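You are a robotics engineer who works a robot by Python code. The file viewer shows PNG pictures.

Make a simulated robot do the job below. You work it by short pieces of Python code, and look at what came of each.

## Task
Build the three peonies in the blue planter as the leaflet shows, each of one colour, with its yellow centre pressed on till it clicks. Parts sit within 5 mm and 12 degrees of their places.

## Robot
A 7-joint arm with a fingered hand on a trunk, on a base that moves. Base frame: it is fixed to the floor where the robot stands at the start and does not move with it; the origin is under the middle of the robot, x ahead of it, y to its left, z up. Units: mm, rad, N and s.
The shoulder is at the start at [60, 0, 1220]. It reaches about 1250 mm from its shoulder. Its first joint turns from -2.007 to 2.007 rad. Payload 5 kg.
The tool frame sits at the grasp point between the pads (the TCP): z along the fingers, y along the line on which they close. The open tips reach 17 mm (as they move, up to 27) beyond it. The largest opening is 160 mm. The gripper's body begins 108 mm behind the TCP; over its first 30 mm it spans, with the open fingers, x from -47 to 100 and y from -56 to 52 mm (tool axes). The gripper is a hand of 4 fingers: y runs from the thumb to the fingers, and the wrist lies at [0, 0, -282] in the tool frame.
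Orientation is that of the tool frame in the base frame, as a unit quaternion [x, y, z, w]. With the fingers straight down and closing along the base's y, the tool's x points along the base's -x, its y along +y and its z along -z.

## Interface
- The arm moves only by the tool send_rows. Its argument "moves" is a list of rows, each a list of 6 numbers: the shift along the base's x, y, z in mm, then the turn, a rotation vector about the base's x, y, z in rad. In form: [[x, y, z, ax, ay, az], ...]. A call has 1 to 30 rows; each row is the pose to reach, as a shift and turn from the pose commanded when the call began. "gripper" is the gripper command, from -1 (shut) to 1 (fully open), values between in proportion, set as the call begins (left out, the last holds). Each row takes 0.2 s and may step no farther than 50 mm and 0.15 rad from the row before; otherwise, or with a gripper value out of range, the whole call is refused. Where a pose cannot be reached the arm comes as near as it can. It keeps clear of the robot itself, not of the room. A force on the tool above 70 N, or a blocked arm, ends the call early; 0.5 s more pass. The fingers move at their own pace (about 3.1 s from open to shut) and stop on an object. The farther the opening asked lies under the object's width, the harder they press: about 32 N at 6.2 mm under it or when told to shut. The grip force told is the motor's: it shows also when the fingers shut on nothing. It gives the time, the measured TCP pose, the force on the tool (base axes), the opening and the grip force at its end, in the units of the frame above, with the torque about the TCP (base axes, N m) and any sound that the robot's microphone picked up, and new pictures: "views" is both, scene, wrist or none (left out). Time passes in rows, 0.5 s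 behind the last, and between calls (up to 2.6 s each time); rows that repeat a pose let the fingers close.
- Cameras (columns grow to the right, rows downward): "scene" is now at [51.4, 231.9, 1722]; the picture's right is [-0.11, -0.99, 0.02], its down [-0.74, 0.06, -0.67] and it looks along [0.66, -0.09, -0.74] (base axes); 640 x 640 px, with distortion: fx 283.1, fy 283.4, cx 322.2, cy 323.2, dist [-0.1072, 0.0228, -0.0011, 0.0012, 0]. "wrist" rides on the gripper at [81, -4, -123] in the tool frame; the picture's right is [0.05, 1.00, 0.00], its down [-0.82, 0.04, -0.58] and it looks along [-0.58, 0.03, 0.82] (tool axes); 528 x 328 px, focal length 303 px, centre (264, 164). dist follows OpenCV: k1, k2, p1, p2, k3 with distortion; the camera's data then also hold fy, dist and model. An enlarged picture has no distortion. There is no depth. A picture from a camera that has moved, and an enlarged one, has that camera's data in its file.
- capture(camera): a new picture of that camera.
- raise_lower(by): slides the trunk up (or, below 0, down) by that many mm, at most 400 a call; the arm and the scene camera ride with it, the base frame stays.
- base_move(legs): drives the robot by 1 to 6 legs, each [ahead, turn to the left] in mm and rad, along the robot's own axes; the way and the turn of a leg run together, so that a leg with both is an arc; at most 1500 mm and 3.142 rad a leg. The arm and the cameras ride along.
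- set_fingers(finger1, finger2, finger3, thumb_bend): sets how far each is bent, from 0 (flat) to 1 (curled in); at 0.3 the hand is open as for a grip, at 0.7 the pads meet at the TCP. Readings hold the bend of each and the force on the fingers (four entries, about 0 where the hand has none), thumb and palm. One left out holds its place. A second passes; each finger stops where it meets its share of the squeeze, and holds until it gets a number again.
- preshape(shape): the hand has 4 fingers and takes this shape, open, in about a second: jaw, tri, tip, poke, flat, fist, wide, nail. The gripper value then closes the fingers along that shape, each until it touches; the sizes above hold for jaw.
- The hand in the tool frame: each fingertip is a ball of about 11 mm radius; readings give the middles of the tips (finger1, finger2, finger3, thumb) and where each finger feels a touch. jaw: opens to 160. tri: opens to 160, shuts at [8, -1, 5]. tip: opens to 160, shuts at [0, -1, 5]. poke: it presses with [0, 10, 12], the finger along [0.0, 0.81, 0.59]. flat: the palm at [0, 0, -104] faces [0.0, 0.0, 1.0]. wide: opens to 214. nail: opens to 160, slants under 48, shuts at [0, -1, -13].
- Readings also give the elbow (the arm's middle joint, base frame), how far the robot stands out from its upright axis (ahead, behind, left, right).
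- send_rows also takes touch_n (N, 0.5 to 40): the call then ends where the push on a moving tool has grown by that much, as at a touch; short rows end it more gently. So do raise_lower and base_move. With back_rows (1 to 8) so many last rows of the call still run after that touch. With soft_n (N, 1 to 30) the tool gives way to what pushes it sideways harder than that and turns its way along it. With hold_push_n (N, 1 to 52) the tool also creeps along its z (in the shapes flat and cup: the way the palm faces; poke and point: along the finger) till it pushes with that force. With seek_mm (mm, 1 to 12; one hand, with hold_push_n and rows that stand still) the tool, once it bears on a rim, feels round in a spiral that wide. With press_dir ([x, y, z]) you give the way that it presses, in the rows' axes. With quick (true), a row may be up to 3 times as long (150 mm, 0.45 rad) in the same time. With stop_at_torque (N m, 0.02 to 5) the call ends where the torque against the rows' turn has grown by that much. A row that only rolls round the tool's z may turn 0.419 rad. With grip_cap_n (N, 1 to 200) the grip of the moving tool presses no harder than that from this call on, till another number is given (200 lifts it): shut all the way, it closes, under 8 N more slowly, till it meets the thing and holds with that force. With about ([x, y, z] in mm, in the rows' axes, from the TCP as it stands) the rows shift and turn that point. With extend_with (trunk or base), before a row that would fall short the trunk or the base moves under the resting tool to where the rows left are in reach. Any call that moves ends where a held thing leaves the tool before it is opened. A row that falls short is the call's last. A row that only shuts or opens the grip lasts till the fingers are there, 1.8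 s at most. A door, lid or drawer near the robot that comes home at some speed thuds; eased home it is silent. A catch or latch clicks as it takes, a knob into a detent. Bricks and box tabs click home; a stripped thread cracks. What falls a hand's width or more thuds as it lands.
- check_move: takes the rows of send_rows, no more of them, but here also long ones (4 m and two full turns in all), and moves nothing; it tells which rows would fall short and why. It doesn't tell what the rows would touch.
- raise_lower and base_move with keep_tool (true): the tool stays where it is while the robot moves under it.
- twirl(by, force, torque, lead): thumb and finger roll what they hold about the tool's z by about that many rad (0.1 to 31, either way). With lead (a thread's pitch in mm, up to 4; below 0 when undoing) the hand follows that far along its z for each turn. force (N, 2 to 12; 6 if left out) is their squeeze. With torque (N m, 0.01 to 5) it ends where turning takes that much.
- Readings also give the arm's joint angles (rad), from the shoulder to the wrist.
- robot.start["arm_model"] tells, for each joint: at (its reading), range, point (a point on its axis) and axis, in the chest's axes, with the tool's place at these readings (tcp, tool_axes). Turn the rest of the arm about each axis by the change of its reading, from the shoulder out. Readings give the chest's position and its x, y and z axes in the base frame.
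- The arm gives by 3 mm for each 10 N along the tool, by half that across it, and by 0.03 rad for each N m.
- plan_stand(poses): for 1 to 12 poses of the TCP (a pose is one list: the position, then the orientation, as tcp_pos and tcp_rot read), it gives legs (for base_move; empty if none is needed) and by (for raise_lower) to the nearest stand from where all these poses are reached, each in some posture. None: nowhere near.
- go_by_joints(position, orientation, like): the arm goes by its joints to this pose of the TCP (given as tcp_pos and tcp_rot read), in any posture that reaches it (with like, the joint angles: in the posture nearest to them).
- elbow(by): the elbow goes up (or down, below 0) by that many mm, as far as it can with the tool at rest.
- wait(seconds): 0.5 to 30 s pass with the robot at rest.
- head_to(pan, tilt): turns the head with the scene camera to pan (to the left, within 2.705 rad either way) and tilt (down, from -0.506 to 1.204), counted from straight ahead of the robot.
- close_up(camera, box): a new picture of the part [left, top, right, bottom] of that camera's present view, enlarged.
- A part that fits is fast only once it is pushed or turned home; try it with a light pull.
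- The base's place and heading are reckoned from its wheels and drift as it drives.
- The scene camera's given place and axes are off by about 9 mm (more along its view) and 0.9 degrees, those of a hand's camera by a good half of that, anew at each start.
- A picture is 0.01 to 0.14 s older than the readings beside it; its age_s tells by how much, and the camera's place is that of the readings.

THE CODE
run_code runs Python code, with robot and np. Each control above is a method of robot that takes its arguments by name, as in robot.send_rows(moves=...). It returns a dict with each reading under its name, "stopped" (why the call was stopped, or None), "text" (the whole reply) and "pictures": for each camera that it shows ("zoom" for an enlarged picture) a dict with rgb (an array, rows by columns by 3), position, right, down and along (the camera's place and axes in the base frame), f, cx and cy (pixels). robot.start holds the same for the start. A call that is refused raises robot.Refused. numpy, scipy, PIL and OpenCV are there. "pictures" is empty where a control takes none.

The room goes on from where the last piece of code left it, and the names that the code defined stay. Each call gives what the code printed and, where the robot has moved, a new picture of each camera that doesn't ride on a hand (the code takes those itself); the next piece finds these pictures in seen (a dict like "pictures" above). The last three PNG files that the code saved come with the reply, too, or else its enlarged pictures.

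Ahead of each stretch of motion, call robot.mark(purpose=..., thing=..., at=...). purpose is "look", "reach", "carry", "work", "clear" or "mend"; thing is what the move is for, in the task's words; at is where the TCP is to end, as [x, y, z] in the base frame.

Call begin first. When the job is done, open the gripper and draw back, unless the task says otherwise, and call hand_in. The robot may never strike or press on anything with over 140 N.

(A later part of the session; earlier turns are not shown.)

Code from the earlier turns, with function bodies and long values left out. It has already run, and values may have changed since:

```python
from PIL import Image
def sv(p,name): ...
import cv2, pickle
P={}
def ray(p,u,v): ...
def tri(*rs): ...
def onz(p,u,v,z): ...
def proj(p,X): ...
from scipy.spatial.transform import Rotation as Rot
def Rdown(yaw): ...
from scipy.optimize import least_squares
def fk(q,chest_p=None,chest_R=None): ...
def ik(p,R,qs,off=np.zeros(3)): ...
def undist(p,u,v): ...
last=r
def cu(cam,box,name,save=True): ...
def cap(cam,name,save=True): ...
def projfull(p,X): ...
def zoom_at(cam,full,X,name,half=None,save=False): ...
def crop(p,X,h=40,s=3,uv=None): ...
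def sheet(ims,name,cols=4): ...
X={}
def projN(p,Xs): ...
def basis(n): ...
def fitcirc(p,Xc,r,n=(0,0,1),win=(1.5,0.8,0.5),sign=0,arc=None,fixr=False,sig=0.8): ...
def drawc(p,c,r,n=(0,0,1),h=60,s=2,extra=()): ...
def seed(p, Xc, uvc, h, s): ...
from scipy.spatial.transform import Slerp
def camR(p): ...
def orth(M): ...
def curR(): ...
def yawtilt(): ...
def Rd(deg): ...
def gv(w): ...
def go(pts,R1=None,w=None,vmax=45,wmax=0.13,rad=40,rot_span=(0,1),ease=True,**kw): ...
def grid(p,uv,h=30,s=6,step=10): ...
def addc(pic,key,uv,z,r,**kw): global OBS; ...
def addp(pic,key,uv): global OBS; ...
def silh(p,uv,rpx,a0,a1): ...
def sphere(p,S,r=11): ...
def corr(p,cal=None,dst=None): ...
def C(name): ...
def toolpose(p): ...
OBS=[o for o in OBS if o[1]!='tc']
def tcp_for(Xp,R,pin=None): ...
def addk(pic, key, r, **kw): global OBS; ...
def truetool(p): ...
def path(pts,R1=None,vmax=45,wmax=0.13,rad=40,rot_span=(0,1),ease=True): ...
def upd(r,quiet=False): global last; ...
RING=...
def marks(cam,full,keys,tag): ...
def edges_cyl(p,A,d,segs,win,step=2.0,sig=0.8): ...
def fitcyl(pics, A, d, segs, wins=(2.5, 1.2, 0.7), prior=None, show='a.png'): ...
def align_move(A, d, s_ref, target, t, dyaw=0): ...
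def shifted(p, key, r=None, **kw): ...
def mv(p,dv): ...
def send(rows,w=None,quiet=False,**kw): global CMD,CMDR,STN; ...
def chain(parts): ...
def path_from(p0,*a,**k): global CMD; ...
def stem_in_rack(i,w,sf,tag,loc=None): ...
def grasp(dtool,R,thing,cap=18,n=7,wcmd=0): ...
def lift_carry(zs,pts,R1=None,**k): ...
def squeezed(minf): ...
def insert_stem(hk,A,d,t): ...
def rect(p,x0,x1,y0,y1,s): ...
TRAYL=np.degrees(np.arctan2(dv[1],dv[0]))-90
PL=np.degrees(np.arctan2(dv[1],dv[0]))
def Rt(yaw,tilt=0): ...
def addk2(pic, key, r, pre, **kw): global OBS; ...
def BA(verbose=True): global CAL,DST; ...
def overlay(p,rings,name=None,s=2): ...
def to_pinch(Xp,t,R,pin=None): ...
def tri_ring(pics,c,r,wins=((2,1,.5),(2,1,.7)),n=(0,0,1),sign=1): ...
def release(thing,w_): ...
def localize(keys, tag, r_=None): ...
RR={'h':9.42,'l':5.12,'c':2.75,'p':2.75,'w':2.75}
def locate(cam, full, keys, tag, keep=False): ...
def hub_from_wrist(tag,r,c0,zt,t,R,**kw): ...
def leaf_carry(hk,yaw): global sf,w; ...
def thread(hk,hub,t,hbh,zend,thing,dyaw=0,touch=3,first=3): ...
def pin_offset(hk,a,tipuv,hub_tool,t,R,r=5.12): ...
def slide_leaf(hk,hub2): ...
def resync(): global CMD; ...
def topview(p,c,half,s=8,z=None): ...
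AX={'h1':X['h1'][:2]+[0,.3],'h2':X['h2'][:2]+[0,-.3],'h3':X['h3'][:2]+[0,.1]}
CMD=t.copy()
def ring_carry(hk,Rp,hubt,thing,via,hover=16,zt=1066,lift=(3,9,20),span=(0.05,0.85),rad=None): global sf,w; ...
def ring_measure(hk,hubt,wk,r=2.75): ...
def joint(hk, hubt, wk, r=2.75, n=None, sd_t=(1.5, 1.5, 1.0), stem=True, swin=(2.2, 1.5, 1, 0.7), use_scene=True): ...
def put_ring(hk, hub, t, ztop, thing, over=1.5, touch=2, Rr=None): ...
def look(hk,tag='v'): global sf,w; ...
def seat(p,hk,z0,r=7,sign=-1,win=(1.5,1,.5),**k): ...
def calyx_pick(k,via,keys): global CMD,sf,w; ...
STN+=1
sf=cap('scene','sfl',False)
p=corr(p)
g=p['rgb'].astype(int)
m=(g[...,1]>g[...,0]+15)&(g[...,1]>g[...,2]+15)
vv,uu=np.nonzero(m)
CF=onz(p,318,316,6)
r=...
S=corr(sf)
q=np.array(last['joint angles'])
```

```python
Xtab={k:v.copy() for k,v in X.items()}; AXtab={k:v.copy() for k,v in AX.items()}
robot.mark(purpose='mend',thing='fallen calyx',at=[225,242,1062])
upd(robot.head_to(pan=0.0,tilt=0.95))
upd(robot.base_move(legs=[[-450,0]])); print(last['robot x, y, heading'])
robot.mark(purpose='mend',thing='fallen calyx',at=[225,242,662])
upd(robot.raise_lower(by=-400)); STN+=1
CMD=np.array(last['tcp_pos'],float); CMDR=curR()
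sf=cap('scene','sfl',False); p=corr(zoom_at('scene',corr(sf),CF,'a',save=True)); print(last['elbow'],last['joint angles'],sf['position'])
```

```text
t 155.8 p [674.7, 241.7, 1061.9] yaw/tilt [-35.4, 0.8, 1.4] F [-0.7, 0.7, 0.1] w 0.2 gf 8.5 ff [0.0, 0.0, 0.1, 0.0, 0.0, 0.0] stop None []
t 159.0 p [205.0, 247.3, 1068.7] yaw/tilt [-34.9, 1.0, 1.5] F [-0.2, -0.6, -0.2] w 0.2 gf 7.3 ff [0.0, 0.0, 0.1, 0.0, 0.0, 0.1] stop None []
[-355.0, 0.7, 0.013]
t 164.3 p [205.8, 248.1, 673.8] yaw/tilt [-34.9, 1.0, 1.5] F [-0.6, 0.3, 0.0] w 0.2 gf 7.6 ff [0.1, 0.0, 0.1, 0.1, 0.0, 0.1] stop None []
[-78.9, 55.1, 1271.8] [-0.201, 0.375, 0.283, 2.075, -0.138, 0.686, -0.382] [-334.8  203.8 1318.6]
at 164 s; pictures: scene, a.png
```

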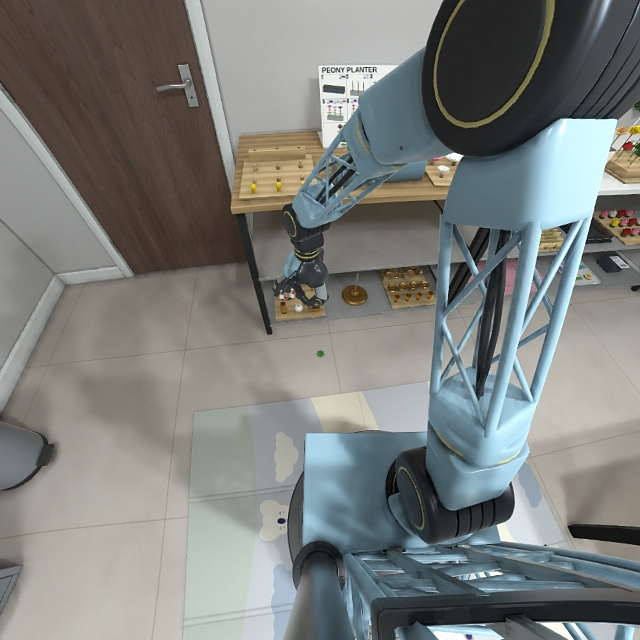

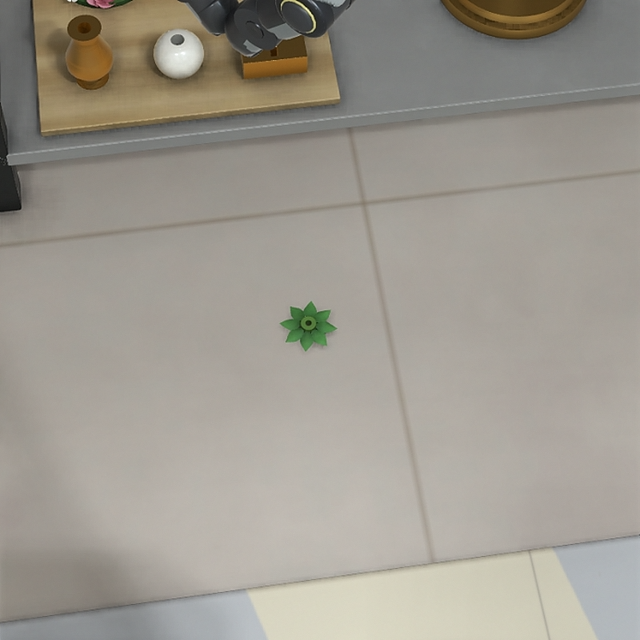

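```python
CF=onz(p,308.5,323.5,6); print(CF, 'shelf edge',onz(p,320,133,120),onz(p,320,133,150))
Rg=Rd(0)
rows=path([[CF[0]-70,CF[1],300],[CF[0],CF[1],130],[CF[0],CF[1],60]],Rg,rad=[80,40],rot_span=(0,.6))
print(len(rows),robot.check_move(moves=rows.tolist())['text'])
```

```text
[405.2 210.2   6. ] shelf edge [530.8 202.5 120. ] [509.2 202.5 150. ]
18 every row is in reach
fingertips at the last pose, as now bent (base frame): [[375.0, 304.0, 49.0], [405.0, 217.0, 48.0], [435.0, 305.0, 49.0], [405.0, 198.0, 50.0]]
at 164 s; pictures: scene
```

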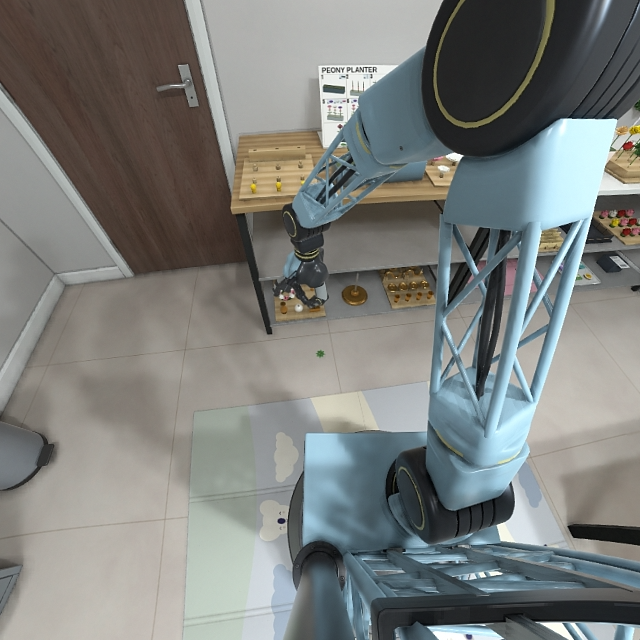

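```python
robot.mark(purpose='mend',thing='fallen calyx',at=[CF[0],CF[1],60])
upd(robot.preshape(shape='nail'))
send(rows,w=26,grip_cap_n=5)
print(last['fingertips'],last['elbow'],last['joint angles'])
w=cap('wrist','wf'); sf=cap('scene','sfl',False); t,R=toolpose(w); print(t)
a=corr(zoom_at('wrist',corr(w),CF,'wfz',half=50,save=True)); s=corr(zoom_at('scene',corr(sf),CF+[0,0,40],'sfz',save=True))
```

```text
t 165.2 p [205.7, 248.1, 673.3] yaw/tilt [-34.9, 1.0, 1.5] F [0.1, -0.4, 0.6] w 159.2 gf 0.1 ff [0.0, 0.1, 0.0, 0.0, 0.0, 0.0] stop None []
t 170.0 p [403.2, 211.2, 51.5] yaw/tilt [-0.0, -0.3, -0.2] F [0.3, 0.8, -0.2] w 26.0 gf 0.1 ff [0.0, 0.0, 0.1, 0.0, 0.0, 0.1] stop None []
   cmd [405.2 210.2  60. ] read-cmd [-2.   1.  -8.5]
[[29.9, 122.6, -12.9], [-0.2, 23.3, -12.2], [-29.9, 121.8, -12.2], [-0.1, -26.0, -13.5]] [190.9, 89.0, 717.5] [-0.147, 1.696, 0.241, 1.016, -0.536, 0.49, -0.96]
[404.3 209.8  49.9]
at 170 s; pictures: scene, wf.png, wfz.png, sfz.png
```

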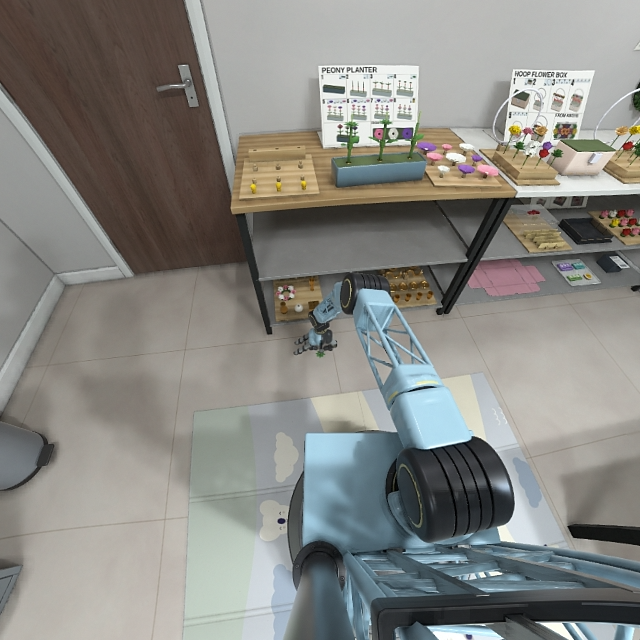

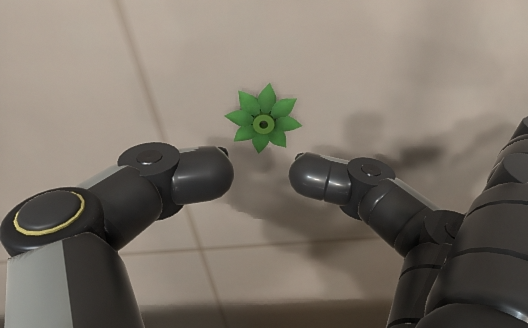

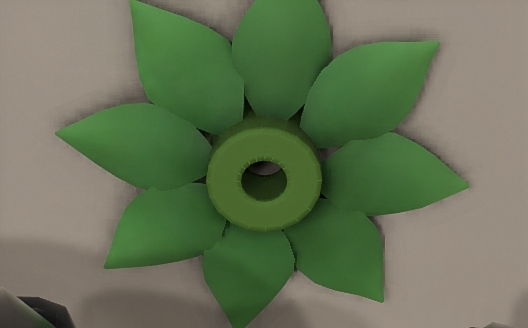

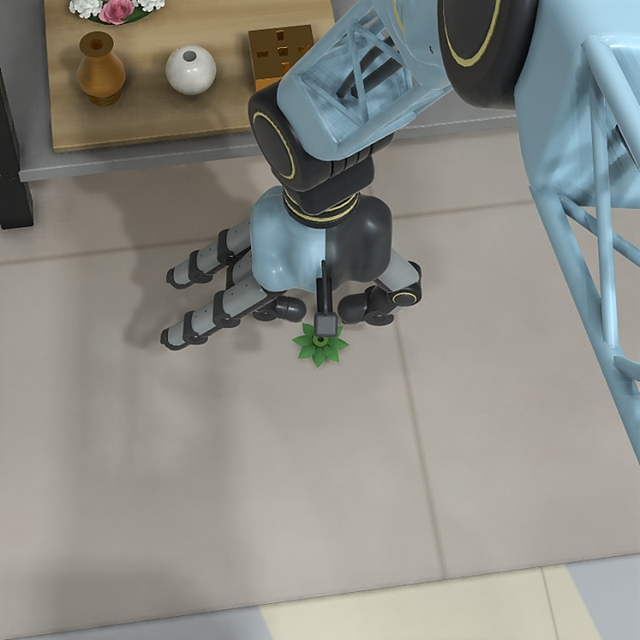

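```python
n=corr(cu('wrist',[200,130,330,211],'nails'))
c,r_,e=fitcirc(a,onz(a,264,179,6),2.75,sign=1,win=(1.5,1,.5)); print(c,r_,e)
c7,r7,e7=fitcirc(a,c,7,sign=-1,win=(1,.5)); print(c7,r7,e7)
tips=[onz(a,*uv,4.6) for uv in [(56,133),(439,42),(470,185),(383,302),(105,268)]]
for q in tips: v=q-c; print(np.hypot(*v[:2]).round(1),np.degrees(np.arctan2(v[1],v[0])).round(1))
print(np.linalg.norm(tips[0]-tips[2]),np.linalg.norm(tips[1]-tips[4]))
def on_tool_x(p,uv,x=0):
    o,d_=ray(p,*uv); o=R.T@(o-t); d_=R.T@d_; return o+d_*(x-o[0])/d_[0]
```

```text
[407.4 210.3   6. ] 2.750396436597641 0.014861294401402603
[407.3 210.3   6. ] 6.955273616355043 0.028828423006967085
25.4 -99.6
26.5 133.6
25.2 90.3
23.6 43.3
23.9 -53.7
50.394723583778315 50.33638178959718
at 170 s; pictures: nails.png
```

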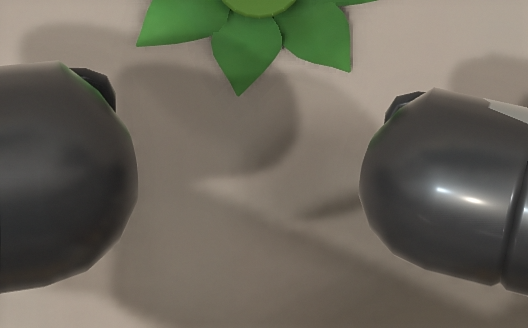

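```python
a2=corr(zoom_at('wrist',corr(w),c,'wfz2',half=76)); a3=corr(zoom_at('wrist',corr(w),c,'wfz3',half=30))
b=C('wp_cx1')
def tipsfit(p,c):
    g=p['rgb'].astype(int); m=((g[...,1]-g[...,0])>22).astype(np.uint8)
    n_,lab=cv2.connectedComponents(m); u,v=proj(p,c+[5,0,0]); m=(lab==lab[int(v),int(u)]).astype(np.uint8)
    cnt=max(cv2.findContours(m,cv2.RETR_EXTERNAL,cv2.CHAIN_APPROX_NONE)[0],key=len)[:,0]
    Q=np.array([onz(p,*q,c[2]) for q in cnt])[:,:2]-c[:2]; rr=np.linalg.norm(Q,axis=1)
    from scipy.signal import find_peaks
    k=np.argmin(rr); Q=np.roll(Q,-k,0); rr=np.roll(rr,-k); pk=find_peaks(rr,prominence=4)[0]; T_=Q[pk]
    s=least_squares(lambda x:np.linalg.norm(T_-x[:2],axis=1)-x[2],[0,0,25],loss='cauchy',f_scale=.3)
    dv=c-p['position']; print(len(pk),s.x.round(2).tolist(),'depth of tips under the hub face',(-(s.x[:2]@dv[:2])/(dv[:2]@dv[:2])*abs(dv[2])).round(2),np.degrees(np.arctan2(*(T_-s.x[:2]).T[::-1])).round(1))
tipsfit(a2,c)
p=C('wgz'); cc=fitcirc(p,Xtab['cx1'],2.75,sign=1,win=(2,1,.5))[0]; tipsfit(p,cc)
sheet([a2['rgb'],p['rgb'],a['rgb'],b['rgb']],'a.png',2)
```

```text
8 [-2.97, -0.12, 24.77] depth of tips under the hub face 5.68 [  39.6   85.   129.8  174.7 -139.8  -94.8  -49.9   -5.7]
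8 [-0.63, 0.27, 25.59] depth of tips under the hub face 1.04 [   5.6   49.4   95.5  142.  -174.3 -130.6  -82.3  -38.9]
at 170 s; pictures: a.png
```

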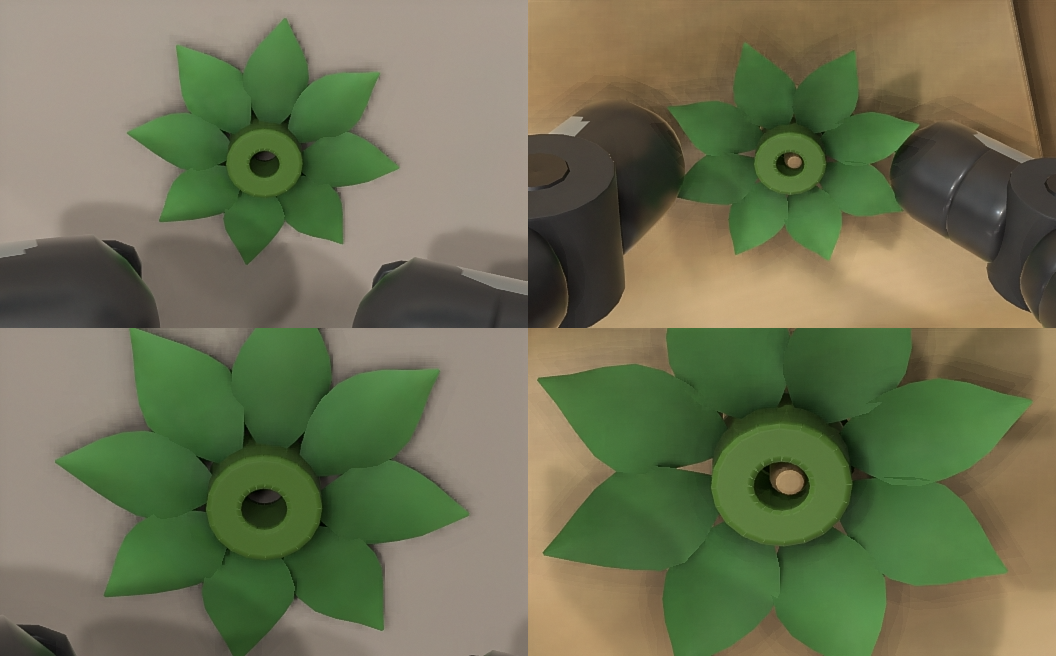

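```python
def on_tool_z(p,uv,z=0):
    o,d_=ray(p,*uv); o=R.T@(o-t); d_=R.T@d_; return o+d_*(z-o[2])/d_[2]
for uv in [(104,74),(115,108),(398,96),(385,122),(424,91),(75,68)]: print(uv,on_tool_z(n,uv,0),on_tool_z(n,uv,3))
CF=c.copy(); CMD=t.copy()
Rg=Rd(17.5); T=tcp_for([CF[0],CF[1],0],Rg,np.array([0.2,-1.3,0])); T[2]=14
robot.mark(purpose='mend',thing='fallen calyx',at=T.tolist())
go([T],Rg,w=48,vmax=12,wmax=.1)
print(last['fingertips'])
w=cap('wrist','wf'); t,R=toolpose(w); print(t)
a=corr(zoom_at('wrist',corr(w),CF,'wfz',half=100,save=True)); a3=corr(zoom_at('wrist',corr(w),CF,'wfz3'))
c,r_,e=fitcirc(a3,CF,2.75,sign=1,win=(2.4,1.5,1,.5)); c7,r7,e7=fitcirc(a3,c,7,sign=-1,win=(1,.5)); print(c,r_,r7,R.T@(c-t))
```

```text
(104, 74) [  5.7 -18.9   0. ] [  3.8 -19.3   3. ]
(115, 108) [  0.7 -17.6   0. ] [ -1.3 -18.    3. ]
(398, 96) [ 4.4 17.7  0. ] [ 2.5 18.2  3. ]
(385, 122) [ 0.4 16.5  0. ] [-1.6 17.   3. ]
(424, 91) [ 5.3 20.8  0. ] [ 3.4 21.4  3. ]
(75, 68) [  6.4 -22.5   0. ] [  4.5 -22.9   3. ]
t 171.5 p [409.7, 211.2, 18.2] yaw/tilt [17.5, -0.2, -0.0] F [0.7, -0.3, 0.1] w 48.2 gf 0.0 ff [0.0, 0.0, 0.0, 0.0, 0.1, 0.0] stop None []
   cmd [407.2 211.6  14. ] read-cmd [ 2.5 -0.4  4.2]
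[[29.9, 122.6, -12.9], [0.2, 34.1, -12.7], [-29.9, 121.8, -12.2], [-0.2, -37.1, -13.7]]
[407.1 211.8  18.8]
[406.8 211.2   6. ] 2.7838465681738276 7.019955385531386 [ 0.4 -0.5 12.8]
at 172 s; pictures: scene, wf.png, wfz.png
```

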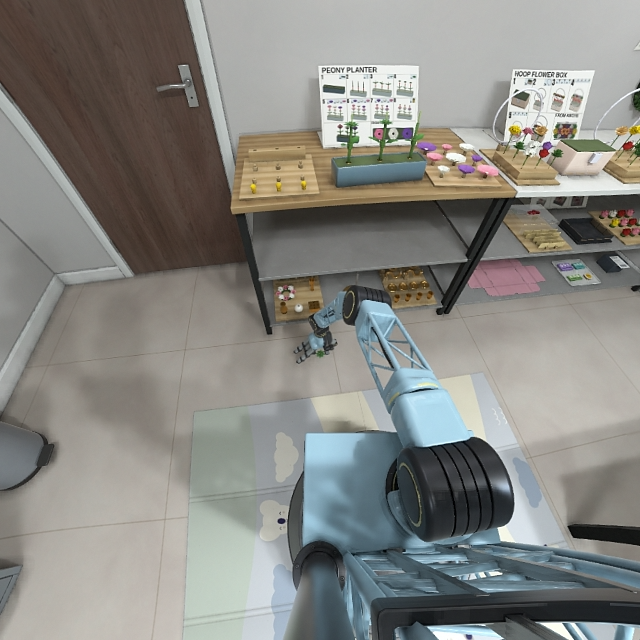

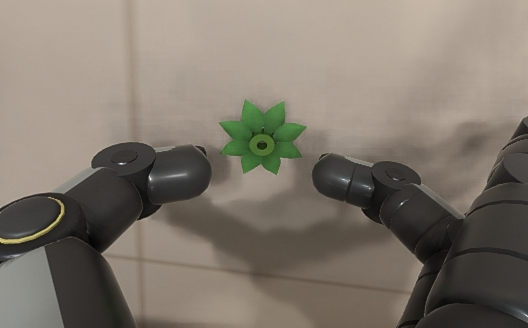

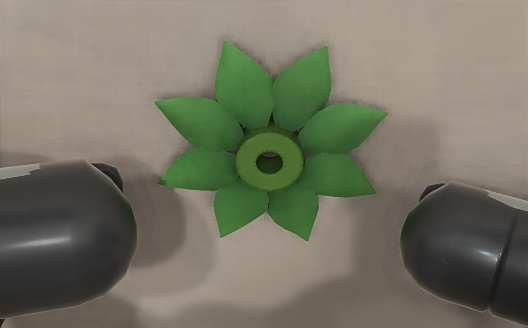

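```python
off=R@np.array([0.5,0.6,0])
robot.mark(purpose='mend',thing='fallen calyx',at=[CMD[0],CMD[1],2])
send([[off[0],off[1],-z,0,0,0] for z in (4,8,11,13,15,17,19,21,23)],touch_n=2.5)
w=cap('wrist','wf',False); t,R=toolpose(w); print(t,last['fingertips'])
a=corr(zoom_at('wrist',corr(w),CF,'wfz',half=100,save=True)); a3=corr(zoom_at('wrist',corr(w),CF,'wfz3'))
c,r_,e=fitcirc(a3,CF,2.75,sign=1,win=(2.4,1.5,1,.5)); c7,r7,e7=fitcirc(a3,c,7,sign=-1,win=(1,.5)); print(c,r_,r7,R.T@(c-t))
```

```text
t 173.9 p [407.4, 212.2, 4.3] yaw/tilt [17.5, -0.1, -0.0] F [-0.7, -0.7, 0.3] w 48.2 gf 0.1 ff [0.0, 0.1, 0.0, 0.0, 0.0, 0.1] stop stopped in row 9: the force on the tool changed by as much as was asked; the commanded pose now lies on the row's line, as far along as the tool got ["stopped in row 9: the force on the tool changed by as much as was asked; the commanded pose now lies on the row's line, as far along as the tool got"]
   cmd [406.6 212.    4.3] read-cmd [ 0.8  0.2 -0. ]
[407.8 212.8   2.2] [[29.9, 122.6, -12.9], [-0.5, 34.8, -12.0], [-29.9, 121.8, -12.2], [-0.2, -37.1, -13.7]]
[407.1 211.3   6. ] 2.748345635048516 6.937147004795977 [ 1.2 -1.2 -3.8]
at 174 s; pictures: scene, wfz.png
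```

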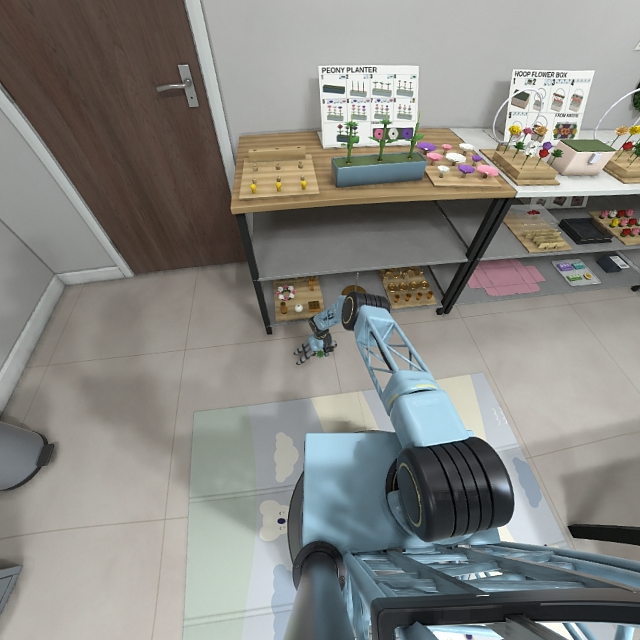

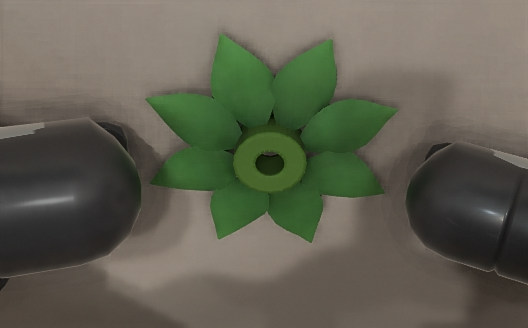

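```python
off=R@np.array([0.8,0,0])
robot.mark(purpose='mend',thing='fallen calyx',at=CMD.tolist())
send([[off[0],off[1],0,0,0,0]]*3,hold_push_n=3)
send([[0]*6]*10,w=0,grip_cap_n=5,hold_push_n=3)
print(last['fingertips'])
w=cap('wrist','wf',False); t,R=toolpose(w); print(t)
a=corr(zoom_at('wrist',corr(w),CF,'wfz',half=100,save=True))
```

```text
t 174.9 p [405.5, 212.1, -0.5] yaw/tilt [17.4, -0.1, -0.0] F [0.1, 0.4, -0.6] w 48.2 gf 0.1 ff [0.1, 0.0, 0.0, 0.1, 0.1, 0.1] stop None ['mean force: [-0.13, 0.1, 0.07]']
   cmd [405.5 212.1  -0.5] read-cmd [0. 0. 0.]
t 178.4 p [407.1, 212.3, 5.0] yaw/tilt [17.4, -0.1, 0.6] F [-0.1, 1.0, 4.2] w 22.5 gf 5.5 ff [0.3, 3.4, 2.6, 0.0, 5.3, 0.1] stop None ['mean force: [-0.69, 1.91, 5.18]', 'touch: [-, [-0.8, 14.8, -2.3], [-29.7, 110.1, 5.7], [-0.9, -14.3, -3.3]]']
   cmd [407.1 212.3   5. ] read-cmd [0. 0. 0.]
[[30.4, 111.7, -3.4], [0.7, 21.4, -12.1], [-30.1, 110.4, -3.5], [-0.7, -23.7, -15.2]]
[406.6 213.2   3.3]
at 178 s; pictures: scene, wfz.png
```

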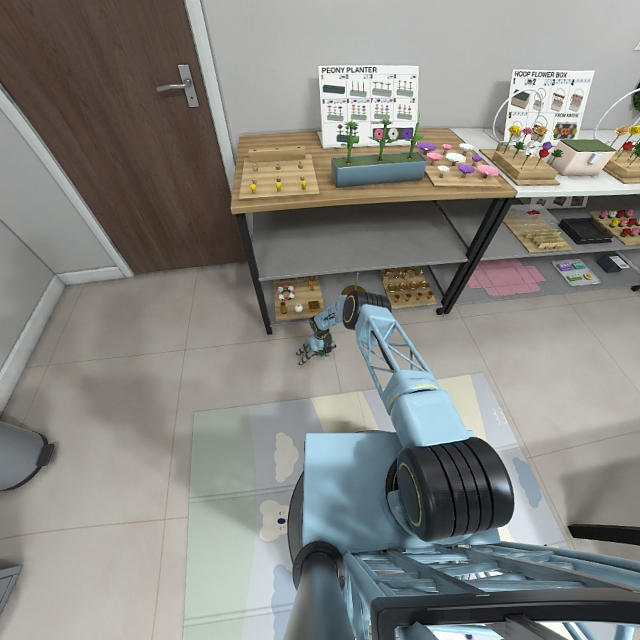

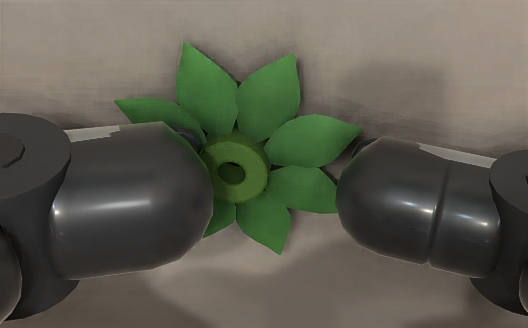

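```python
robot.mark(purpose='mend',thing='fallen calyx',at=(CMD+[0,0,26]).tolist())
send([[0,0,z,0,0,0] for z in (4,10,18,26)])
print(last['fingertips'])
w=cap('wrist','wf',False); t,R=toolpose(w); print(t)
a=corr(zoom_at('wrist',corr(w),t,'wfz',half=100,save=True))
```

```text
t 179.5 p [407.9, 211.9, 28.9] yaw/tilt [17.5, -0.1, -0.0] F [0.4, 0.0, -1.2] w 22.0 gf 5.7 ff [0.0, 3.2, 0.0, 0.0, 4.0, 0.0] stop None ['touch: [-, [-0.2, 12.0, -2.9], -, [-0.9, -16.0, -2.0]]']
   cmd [407.1 212.3  31. ] read-cmd [ 0.8 -0.4 -2.1]
[[29.4, 110.3, -4.1], [-0.5, 19.7, -12.4], [-30.3, 106.4, 0.2], [-0.6, -24.8, -14.0]]
[407.3 211.6  28. ]
at 180 s; pictures: scene, wfz.png
```

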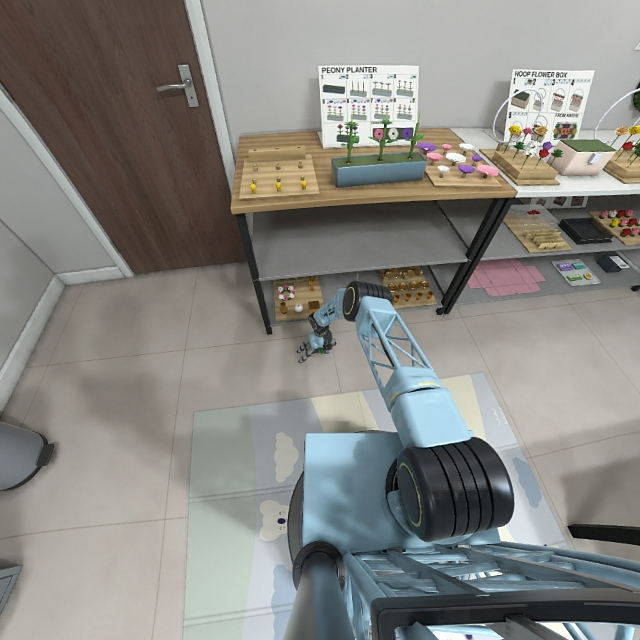

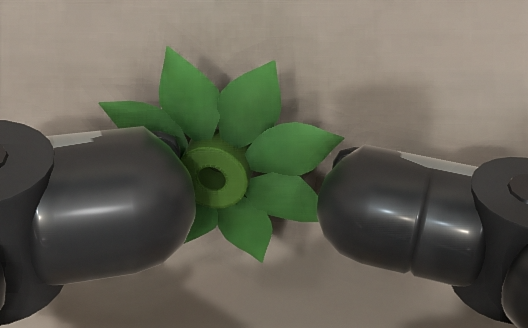

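```python
old=a['rgb'].copy()
upd(robot.wait(seconds=2))
w=cap('wrist','wf',False); t,R=toolpose(w)
a=corr(zoom_at('wrist',corr(w),t,'wfz',half=100))
hub0=onz(a,213,178,t[2]+4)
a3=corr(zoom_at('wrist',corr(w),hub0+R@[0,5,0],'wfz3',half=60))
sheet([old,a['rgb']],'a.png',2); Image.fromarray(cv2.resize(a3['rgb'],None,fx=2,fy=2,interpolation=cv2.INTER_CUBIC)).save('b.png')
```

```text
t 181.5 p [408.0, 212.0, 28.8] yaw/tilt [17.5, -0.2, -0.0] F [-0.6, 0.2, 0.1] w 21.3 gf 5.3 ff [0.1, 3.5, 0.0, 0.0, 4.2, 0.0] stop None ['mean force: [-0.13, 0.01, -0.22]', 'touch: [-, [-1.6, 14.0, -1.8], -, [-0.5, -15.7, -3.4]]']
at 182 s; pictures: scene, a.png, b.png
```

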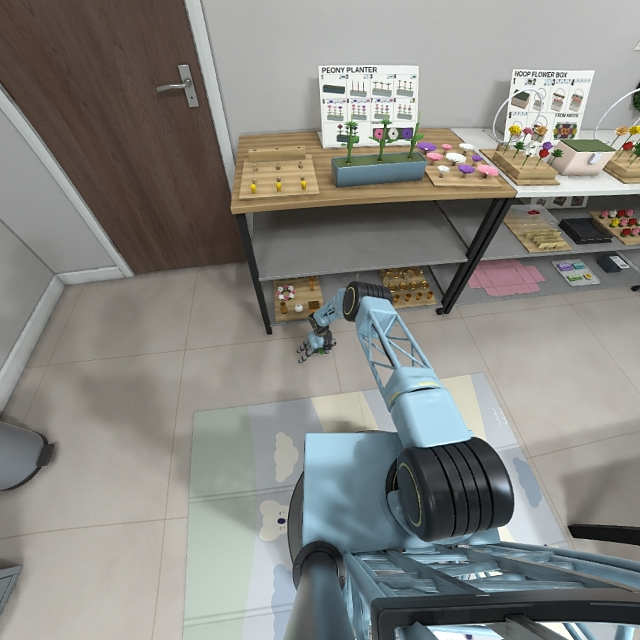

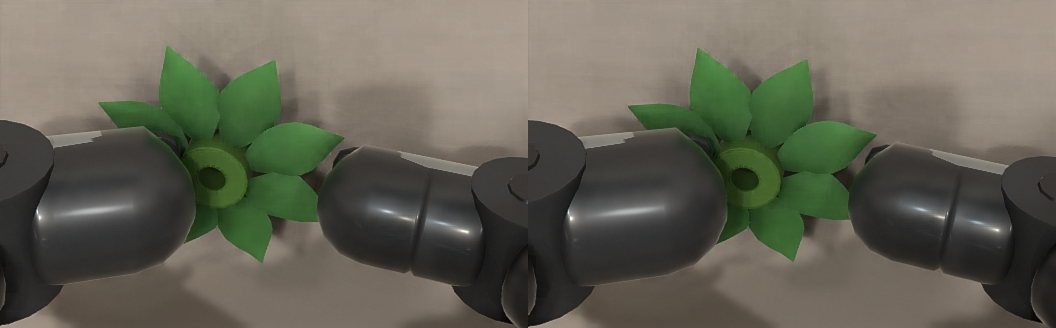

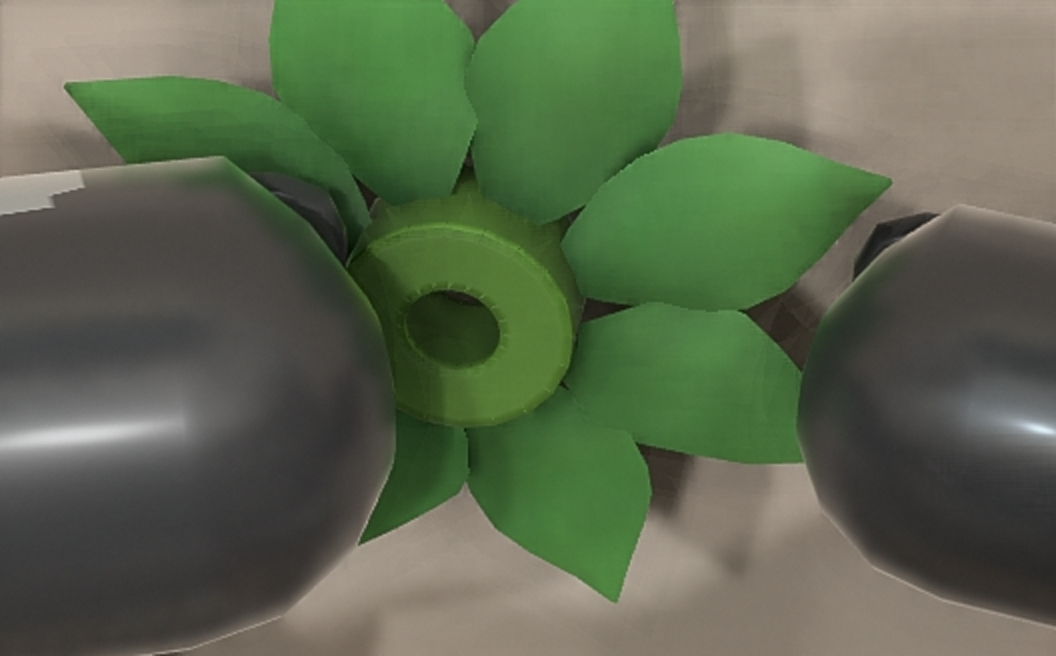

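```python
def pnp_calyx(p,tipuv,hubuv,dz,ang0,t,R,n0=(0,0,1),c0=None):
    # tipuv: list of (index, u, v), indices counter-clockwise seen along -n; dz: height of the tips over the visible hub face
    def model(x):
        Rr=Rot.from_rotvec(x[3:6])*R0_
        pts=[x[:3]+Rr.apply([25.75*np.cos(k*np.pi/4),25.75*np.sin(k*np.pi/4),dz]) for k,_,_ in tipuv]
        return np.array(pts+[x[:3]]),Rr
    ax=np.cross([0,0,1.],n0); R0_=(Rot.from_rotvec(ax/np.linalg.norm(ax)*np.arccos(n0[2])) if np.linalg.norm(ax)>1e-6 else Rot.identity())*Rot.from_euler('z',ang0)
    uv=np.array([q[1:] for q in tipuv]+[hubuv],float)
    s=least_squares(lambda x:(projN(p,model(x)[0])-uv).ravel(),np.r_[c0,0,0,0],x_scale=[1,1,1,.02,.02,.02])
    Rr=model(s.x)[1]; n_=Rr.apply([0,0,1]); print('res px',np.abs(s.fun).max().round(1),'hub',s.x[:3],'in tool',R.T@(s.x[:3]-t),'normal in tool',(R.T@n_).round(3).tolist(),'tilt',np.degrees(np.arccos(n_[2])).round(1))
    return s.x[:3],n_,Rr
tu=[(0,349,134),(1,None,None),(2,267,261),(3,189,242),(5,101,105),(6,170,48),(7,279,60)]
tu=[q for q in tu if q[1]]
v=onz(a,349,134,hub0[2])-hub0; v2=onz(a,267,261,hub0[2])-hub0; sg=np.sign(v[0]*v2[1]-v[1]*v2[0]); print(sg)
tu=[(sg*k,u_,v_) for k,u_,v_ in tu]
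hb,nb,Rb=pnp_calyx(a,tu,(218,178),-5.7,np.arctan2(v[1],v[0]),t,R,c0=hub0)
HF=(R.T@(hb-t),R.T@nb)
def Rside(phi,roll=0,pitch=0):
    # fingers level, pointing along azimuth phi, camera on top for roll 0
    z=np.array([np.cos(np.radians(phi)),np.sin(np.radians(phi)),0]); x=np.array([0,0,1.]); 
    return Rot.from_matrix(np.stack([x,np.cross(z,x),z],1))*Rot.from_euler('z',np.radians(roll))*Rot.from_euler('y',np.radians(pitch))
qs=np.array([0.3,0.5,0.2,1.9,-0.1,0.75,-0.3])
for bx in (40,112):
  for dzt in (0,150):
    for phi in (10,30,45):
        off=np.array([bx+15,24,4+dzt]); qq=qs.copy(); out=[]
        for f_ in np.linspace(0,1,7):
            Rk=Slerp([0,1],Rot.concatenate([Rd(phi+180),Rside(phi)]))(f_) if False else Slerp([0,1],Rot.concatenate([Rd(phi),Rside(phi,180)]))(f_)
            qq,e=ik(np.array([726,-111,1000.]),Rk.as_matrix(),qq,off)
        print(bx,dzt,phi,np.round(qq,2).tolist(),round(e,1),'elbow',fk(qq)[2][3]+off)
```

```text
-1.0
res px 6.4 hub [411.2 203.6  31.9] in tool [-1.2 -8.8 -4. ] normal in tool [-0.044, -0.199, -0.979] tilt 11.8
40 0 10 [0.94, 1.08, 0.42, 2.37, -0.83, -1.46, -2.01] 0.0 elbow [ 399.7 -335.9 1425.3]
40 0 30 [1.6, 1.55, 1.02, 2.21, -1.56, -0.47, -1.88] 0.0 elbow [ 136.9 -476.6 1211.4]
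40 0 45 [1.75, 2.04, 1.39, 2.04, -0.63, 0.47, -2.99] 0.0 elbow [  76.7 -417.5  989.2]
40 150 10 [0.64, 1.34, 0.11, 2.15, -0.8, -1.74, -1.9] 0.0 elbow [ 516.1 -268.5 1444.9]
40 150 30 [1.2, 1.46, 0.53, 2.0, -1.49, -1.05, -1.87] 0.0 elbow [ 318.3 -433.9 1392.9]
40 150 45 [1.87, 2.45, 1.4, 1.85, -0.99, 0.78, -2.99] 0.0 elbow [  64.7 -288.8  984.9]
112 0 10 [1.45, 1.34, 0.73, 2.49, -0.99, -1.12, -2.38] 0.0 elbow [ 274.6 -462.9 1303.6]
112 0 30 [1.72, 1.51, 0.95, 2.33, -1.64, -0.5, -1.87] 0.0 elbow [ 146.4 -475.5 1227.2]
112 0 45 [1.93, 2.04, 1.32, 2.17, -0.65, 0.51, -2.99] 0.0 elbow [  73.6 -403.8  988.1]
112 150 10 [1.94, 2.08, 1.02, 2.2, -2.85, 0.06, -1.0] 58.8 elbow [  66.5 -384.9 1109.9]
112 150 30 [1.17, 1.4, 0.36, 2.11, -1.5, -1.22, -1.93] 0.0 elbow [ 397.7 -428.6 1419.5]
112 150 45 [1.94, 2.24, 1.24, 1.97, -0.87, 0.7, -2.99] 23.0 elbow [  85.7 -347.2 1052.1]
at 182 s; pictures: none, as the robot has not moved
```

```python
for bx in (60,112):
    off=np.array([bx+15,24,4])
    for phi in (45,55):
        for q5,q6 in ((-1.5,-1.5),(1.5,1.5)):
            for roll in (180,0):
                best=None
                for q7 in (-2,0,2):
                    qq,e=ik(np.array([726,-111,1000.]),Rside(phi,roll).as_matrix(),np.array([0.8,0.6,0.1,2.1,q5,q6,q7]),off)
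                    if e<1 and (best is None or abs(qq[6]-q7)<best[1]): best=(qq,abs(qq[6]-q7))
                print(bx,phi,roll,None if best is None else (np.round(best[0],2).tolist(),(fk(best[0])[2][3]+off).round(0).tolist()))
```

```text
60 45 180 ([0.79, 1.0, 0.09, 2.08, -1.53, -1.49, -1.51], [452.0, -287.0, 1456.0])
60 45 0 ([0.78, 1.0, 0.08, 2.08, -1.52, -1.5, 1.63], [454.0, -284.0, 1456.0])
60 45 180 ([0.79, 1.0, 0.1, 2.08, 1.61, 1.49, 1.63], [449.0, -290.0, 1456.0])
60 45 0 ([0.8, 1.0, 0.11, 2.08, 1.61, 1.48, -1.51], [447.0, -292.0, 1456.0])
60 55 180 ([0.74, 1.02, 0.04, 1.96, -1.68, -1.55, -1.41], [467.0, -277.0, 1448.0])
60 55 0 ([0.76, 1.02, 0.07, 1.96, -1.7, -1.53, 1.74], [461.0, -284.0, 1447.0])
60 55 180 ([0.79, 1.02, 0.09, 1.96, 1.43, 1.51, 1.74], [455.0, -290.0, 1447.0])
60 55 0 ([0.76, 1.02, 0.06, 1.96, 1.45, 1.54, -1.41], [462.0, -283.0, 1447.0])
112 45 180 ([0.83, 0.99, 0.05, 2.17, -1.58, -1.53, -1.59], [488.0, -298.0, 1461.0])
112 45 0 ([0.83, 0.99, 0.05, 2.17, -1.58, -1.53, 1.55], [488.0, -299.0, 1461.0])
112 45 180 ([0.85, 0.99, 0.07, 2.17, 1.55, 1.51, 1.55], [483.0, -304.0, 1461.0])
112 45 0 ([0.84, 0.99, 0.07, 2.17, 1.55, 1.51, -1.59], [484.0, -303.0, 1461.0])
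112 55 180 ([0.78, 1.0, 0.01, 2.06, -1.73, -1.58, -1.49], [504.0, -288.0, 1456.0])
112 55 0 ([0.81, 1.0, 0.05, 2.06, -1.75, -1.54, 1.66], [494.0, -298.0, 1455.0])
112 55 180 ([0.83, 1.0, 0.07, 2.06, 1.38, 1.53, 1.66], [488.0, -303.0, 1455.0])
112 55 0 ([0.8, 1.0, 0.03, 2.06, 1.4, 1.56, -1.48], [499.0, -293.0, 1455.0])
at 182 s; pictures: none, as the robot has not moved
```

```python
resync()
robot.mark(purpose='mend',thing='fallen calyx',at=[230,150,690])
go([[CMD[0]-10,CMD[1],150],[300,190,380],[230,150,690]],Rd(-54.5),rad=[60,100],rot_span=(.15,.95))
if not last['stopped'] and last['gripper_width']>15:
    robot.mark(purpose='mend',thing='fallen calyx',at=[230,150,1090])
    upd(robot.raise_lower(by=400)); STN+=1
    w=cap('wrist','wf',False); t,R=toolpose(w); a=corr(zoom_at('wrist',corr(w),t,'wfz',half=100,save=True))
    print(last['trunk travel left (down, up)'],last['robot x, y, heading'])
```

```text
t 185.7 p [229.4, 148.1, 691.7] yaw/tilt [-54.4, 0.1, 0.1] F [-0.6, -0.4, -0.4] w 21.3 gf 5.1 ff [0.1, 3.5, 0.0, 0.0, 3.8, 0.0] stop None ['touch: [-, [-0.7, 15.1, -0.8], -, [-1.0, -15.0, -3.7]]']
   cmd [230. 150. 690.] read-cmd [-0.6 -1.9  1.7]
t 191.1 p [230.4, 149.1, 1091.4] yaw/tilt [-54.4, -0.1, 0.1] F [-0.3, 0.7, 0.4] w 21.3 gf 4.6 ff [0.0, 3.5, 0.1, 0.0, 3.7, 0.1] stop None ['touch: [-, [-0.5, 13.9, -1.2], -, [-0.7, -14.6, -3.0]]']
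[-577.0, 413.0] [-354.9, 0.7, 0.013]
at 191 s; pictures: scene, wfz.png
```

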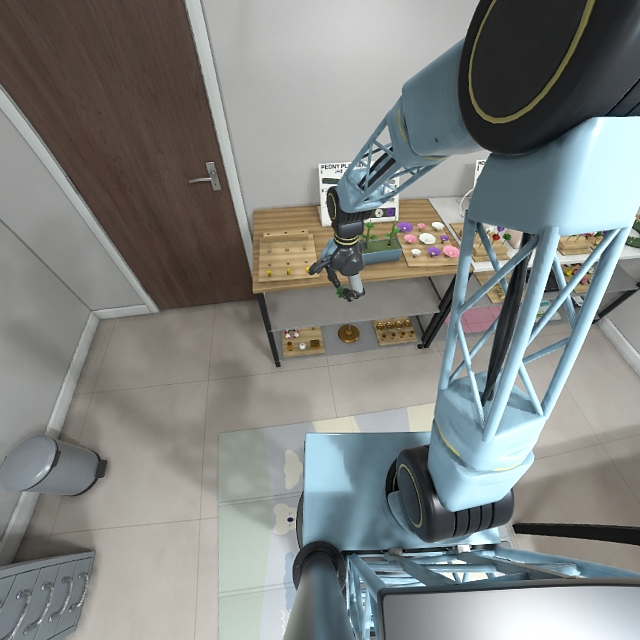

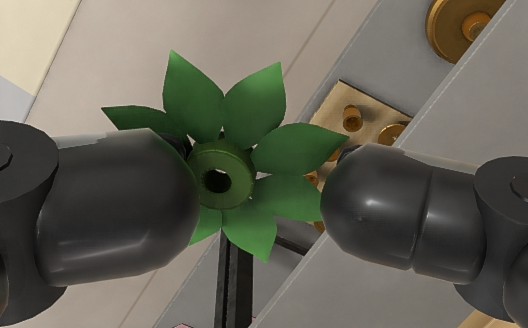

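```python
robot.mark(purpose='mend',thing='fallen calyx',at=[690,145,1091])
upd(robot.base_move(legs=[[455,-0.01]])); STN+=1; print(last['robot x, y, heading'])
CMD=np.array(last['tcp_pos'],float); CMDR=curR()
```

```text
t 194.6 p [697.8, 144.1, 1085.2] yaw/tilt [-55.0, -0.2, 0.2] F [-0.2, 0.0, 0.8] w 21.3 gf 5.5 ff [0.0, 3.5, 0.0, 0.0, 3.9, 0.1] stop None ['touch: [-, [-1.1, 14.0, -1.3], -, [-1.3, -15.1, -2.7]]']
[112.3, 1.2, 0.003]
at 195 s; pictures: scene
```

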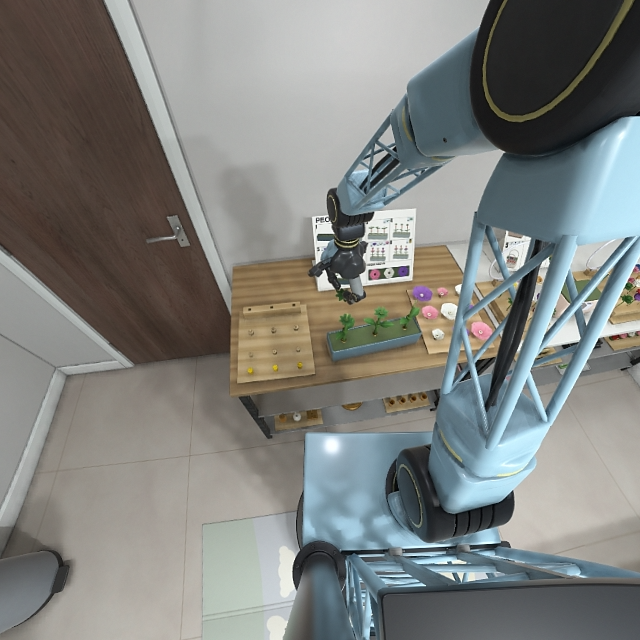

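```python
w=cap('wrist','wb'); sf=cap('scene','sfull',False); S=corr(sf); print(toolpose(w)[0],sf['position'])
ims=[]
for k in ['h1','h2','h3','purL','whS','purM','pinkL']:
    p=corr(zoom_at('scene',S,X[k],'sb_'+k)); ims.append(grid(p,proj(p,X[k]),h=60,s=2,step=20))
sheet(ims,'a.png',4)
```

```text
[ 697.   143.3 1084.5] [ 156.2  205.5 1712.7]
at 195 s; pictures: wb.png, a.png
```

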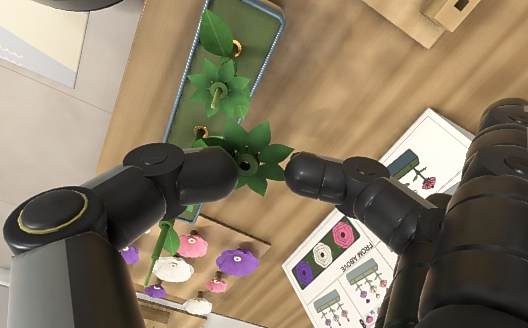

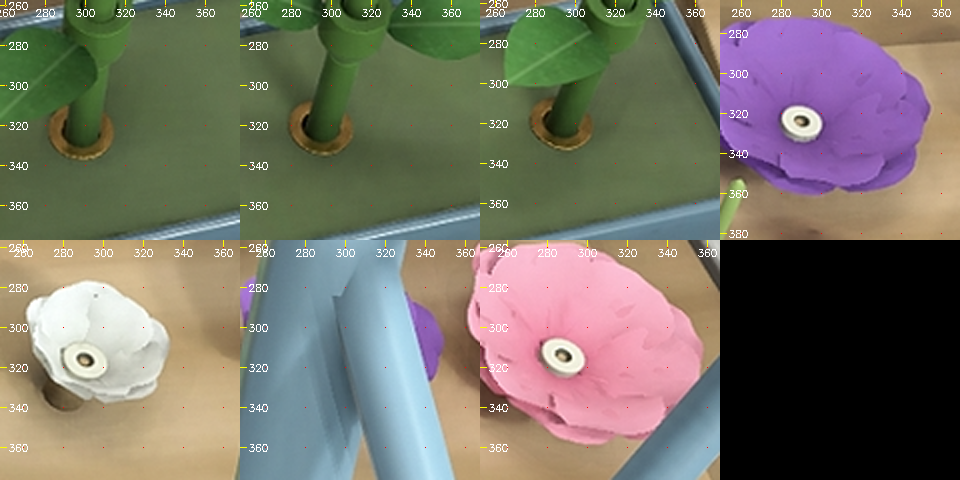

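```python
def apply_world(x,oldst):
    global X,AX,TRAYL,PL
    Rz=Rot.from_euler('z',x[2]); c0=np.array([720,0,0.]); f=lambda v:Rz.apply(np.array(v,float)-c0)+c0+[x[0],x[1],0]
    for k in X: X[k]=f(X[k])
    for k in AX: AX[k]=f(np.r_[AX[k],0])[:2]
    TRAYL+=np.degrees(x[2]); PL+=np.degrees(x[2])
    for p in P.values():
        if p.get('st',0)<=oldst:
            p['position']=f(p['position']); p.pop('_R',None)
            for a_ in ('right','down','along'): p[a_]=Rz.apply(np.array(p[a_],float))
OLDST=max(P[o[0]]['st'] for o in OBS)
# first guess from the scene crops
g={'h1':(298,323),'h2':(300,321),'h3':(293,321),'purL':(290,324),'whS':(290,316),'pinkL':(288,314)}
A_=np.array([X[k][:2] for k in g]);B_=np.array([onz(C('sb_'+k),*g[k],X[k][2])[:2] for k in g]); print(B_-A_)
s=least_squares(lambda x:(Rot.from_euler('z',x[2]).apply(np.c_[A_-[720,0],0*A_[:,0]])[:,:2]+[720,0]+x[:2]-B_).ravel(),[0,10,0]); print(s.x*[1,1,57.3])
apply_world(s.x,OLDST)
def ringobs(cam,full,keys,tag):
    F=corr(full); out=[]
    for k in keys:
        p=corr(zoom_at(cam,F,X[k],tag+'_'+k)); r0,kw=RING[k[0]]; kw=dict(kw); kw['win']=(3,2,1,.6) if k[0] in 'hl' else (2.4,1.6,1,.6)
        c,r_,e=fitcirc(p,X[k],r0,**kw); ok=abs(r_/RR[k[0]]-1)<(.05 if cam=='wrist' else .1) and e<(.1 if cam=='wrist' else .22)
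        print('  ',cam,k,(c-X[k])[:2],round(r_,2),round(e,3),'' if ok else 'DROPPED')
        if ok: out.append((k,tag+'_'+k,proj(p,c),c-p['position']))
    return out
ob_s=ringobs('scene',sf,['h1','h2','h3','purL','whS','pinkL','pinkM','whL','pinkS'],'sb')
ob_w=ringobs('wrist',w,['h2','purL','pinkM','pinkS','whL','whM','purS'],'wb')
```

```text
[[-3.6 11.5]
 [-2.2  9. ]
 [-1.7 12.4]
 [ 0.3 14.2]
 [ 0.7 12.4]
 [ 2.6 11.9]]
[-2.5 11.6  0.7]
   scene h1 [0.2 0.4] 9.49 0.117 
   scene h2 [0.1 0.6] 9.43 0.129 
   scene h3 [0.  0.4] 9.5 0.15 
   scene purL [0.1 0. ] 2.74 0.133 
   scene whS [-0.1  0.3] 2.81 0.097 
   scene pinkL [-0.3  0.1] 2.79 0.182 
   scene pinkM [-0.1  0.2] 2.73 0.109 
   scene whL [0.1 0.2] 2.81 0.148 
   scene pinkS [0. 0.] 2.75 0.156 
   wrist h2 [ 0.  -0.3] 9.4 0.027 
   wrist purL [-0.3 -0.5] 2.7 0.037 
   wrist pinkM [-0.3 -0.3] 2.72 0.042 
   wrist pinkS [-0.5 -0.4] 2.69 0.059 
   wrist whL [-0.5 -0.3] 2.71 0.041 
   wrist whM [-0.7 -0.3] 2.63 0.079 
   wrist purS [-0.7 -0.2] 2.57 0.165 DROPPED
at 195 s; pictures: 478_zoom.png, 479_zoom.png, 480_zoom.png
```

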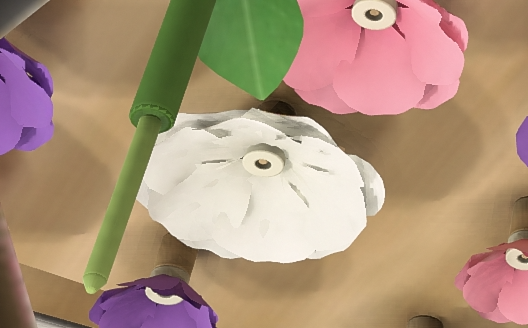

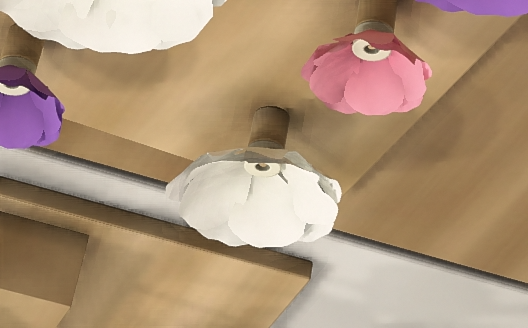

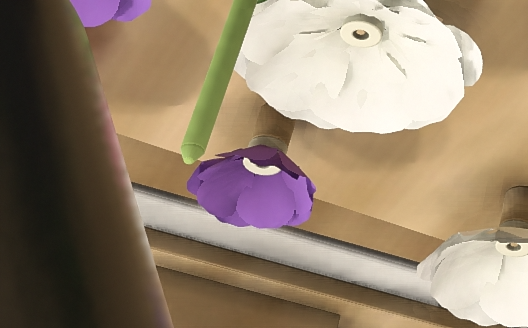

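```python
t,R=truetool(w)
a=corr(zoom_at('wrist',corr(w),t+R@HF[0],'wfz',half=64)); s=corr(zoom_at('scene',corr(sf),t,'sfz'))
Image.fromarray(cv2.resize(a['rgb'],None,fx=2,fy=2,interpolation=cv2.INTER_CUBIC)).save('a.png'); Image.fromarray(grid(s,proj(s,t+R@HF[0]),h=70,s=6)).save('b.png')
```

```text
at 195 s; pictures: a.png, b.png
```

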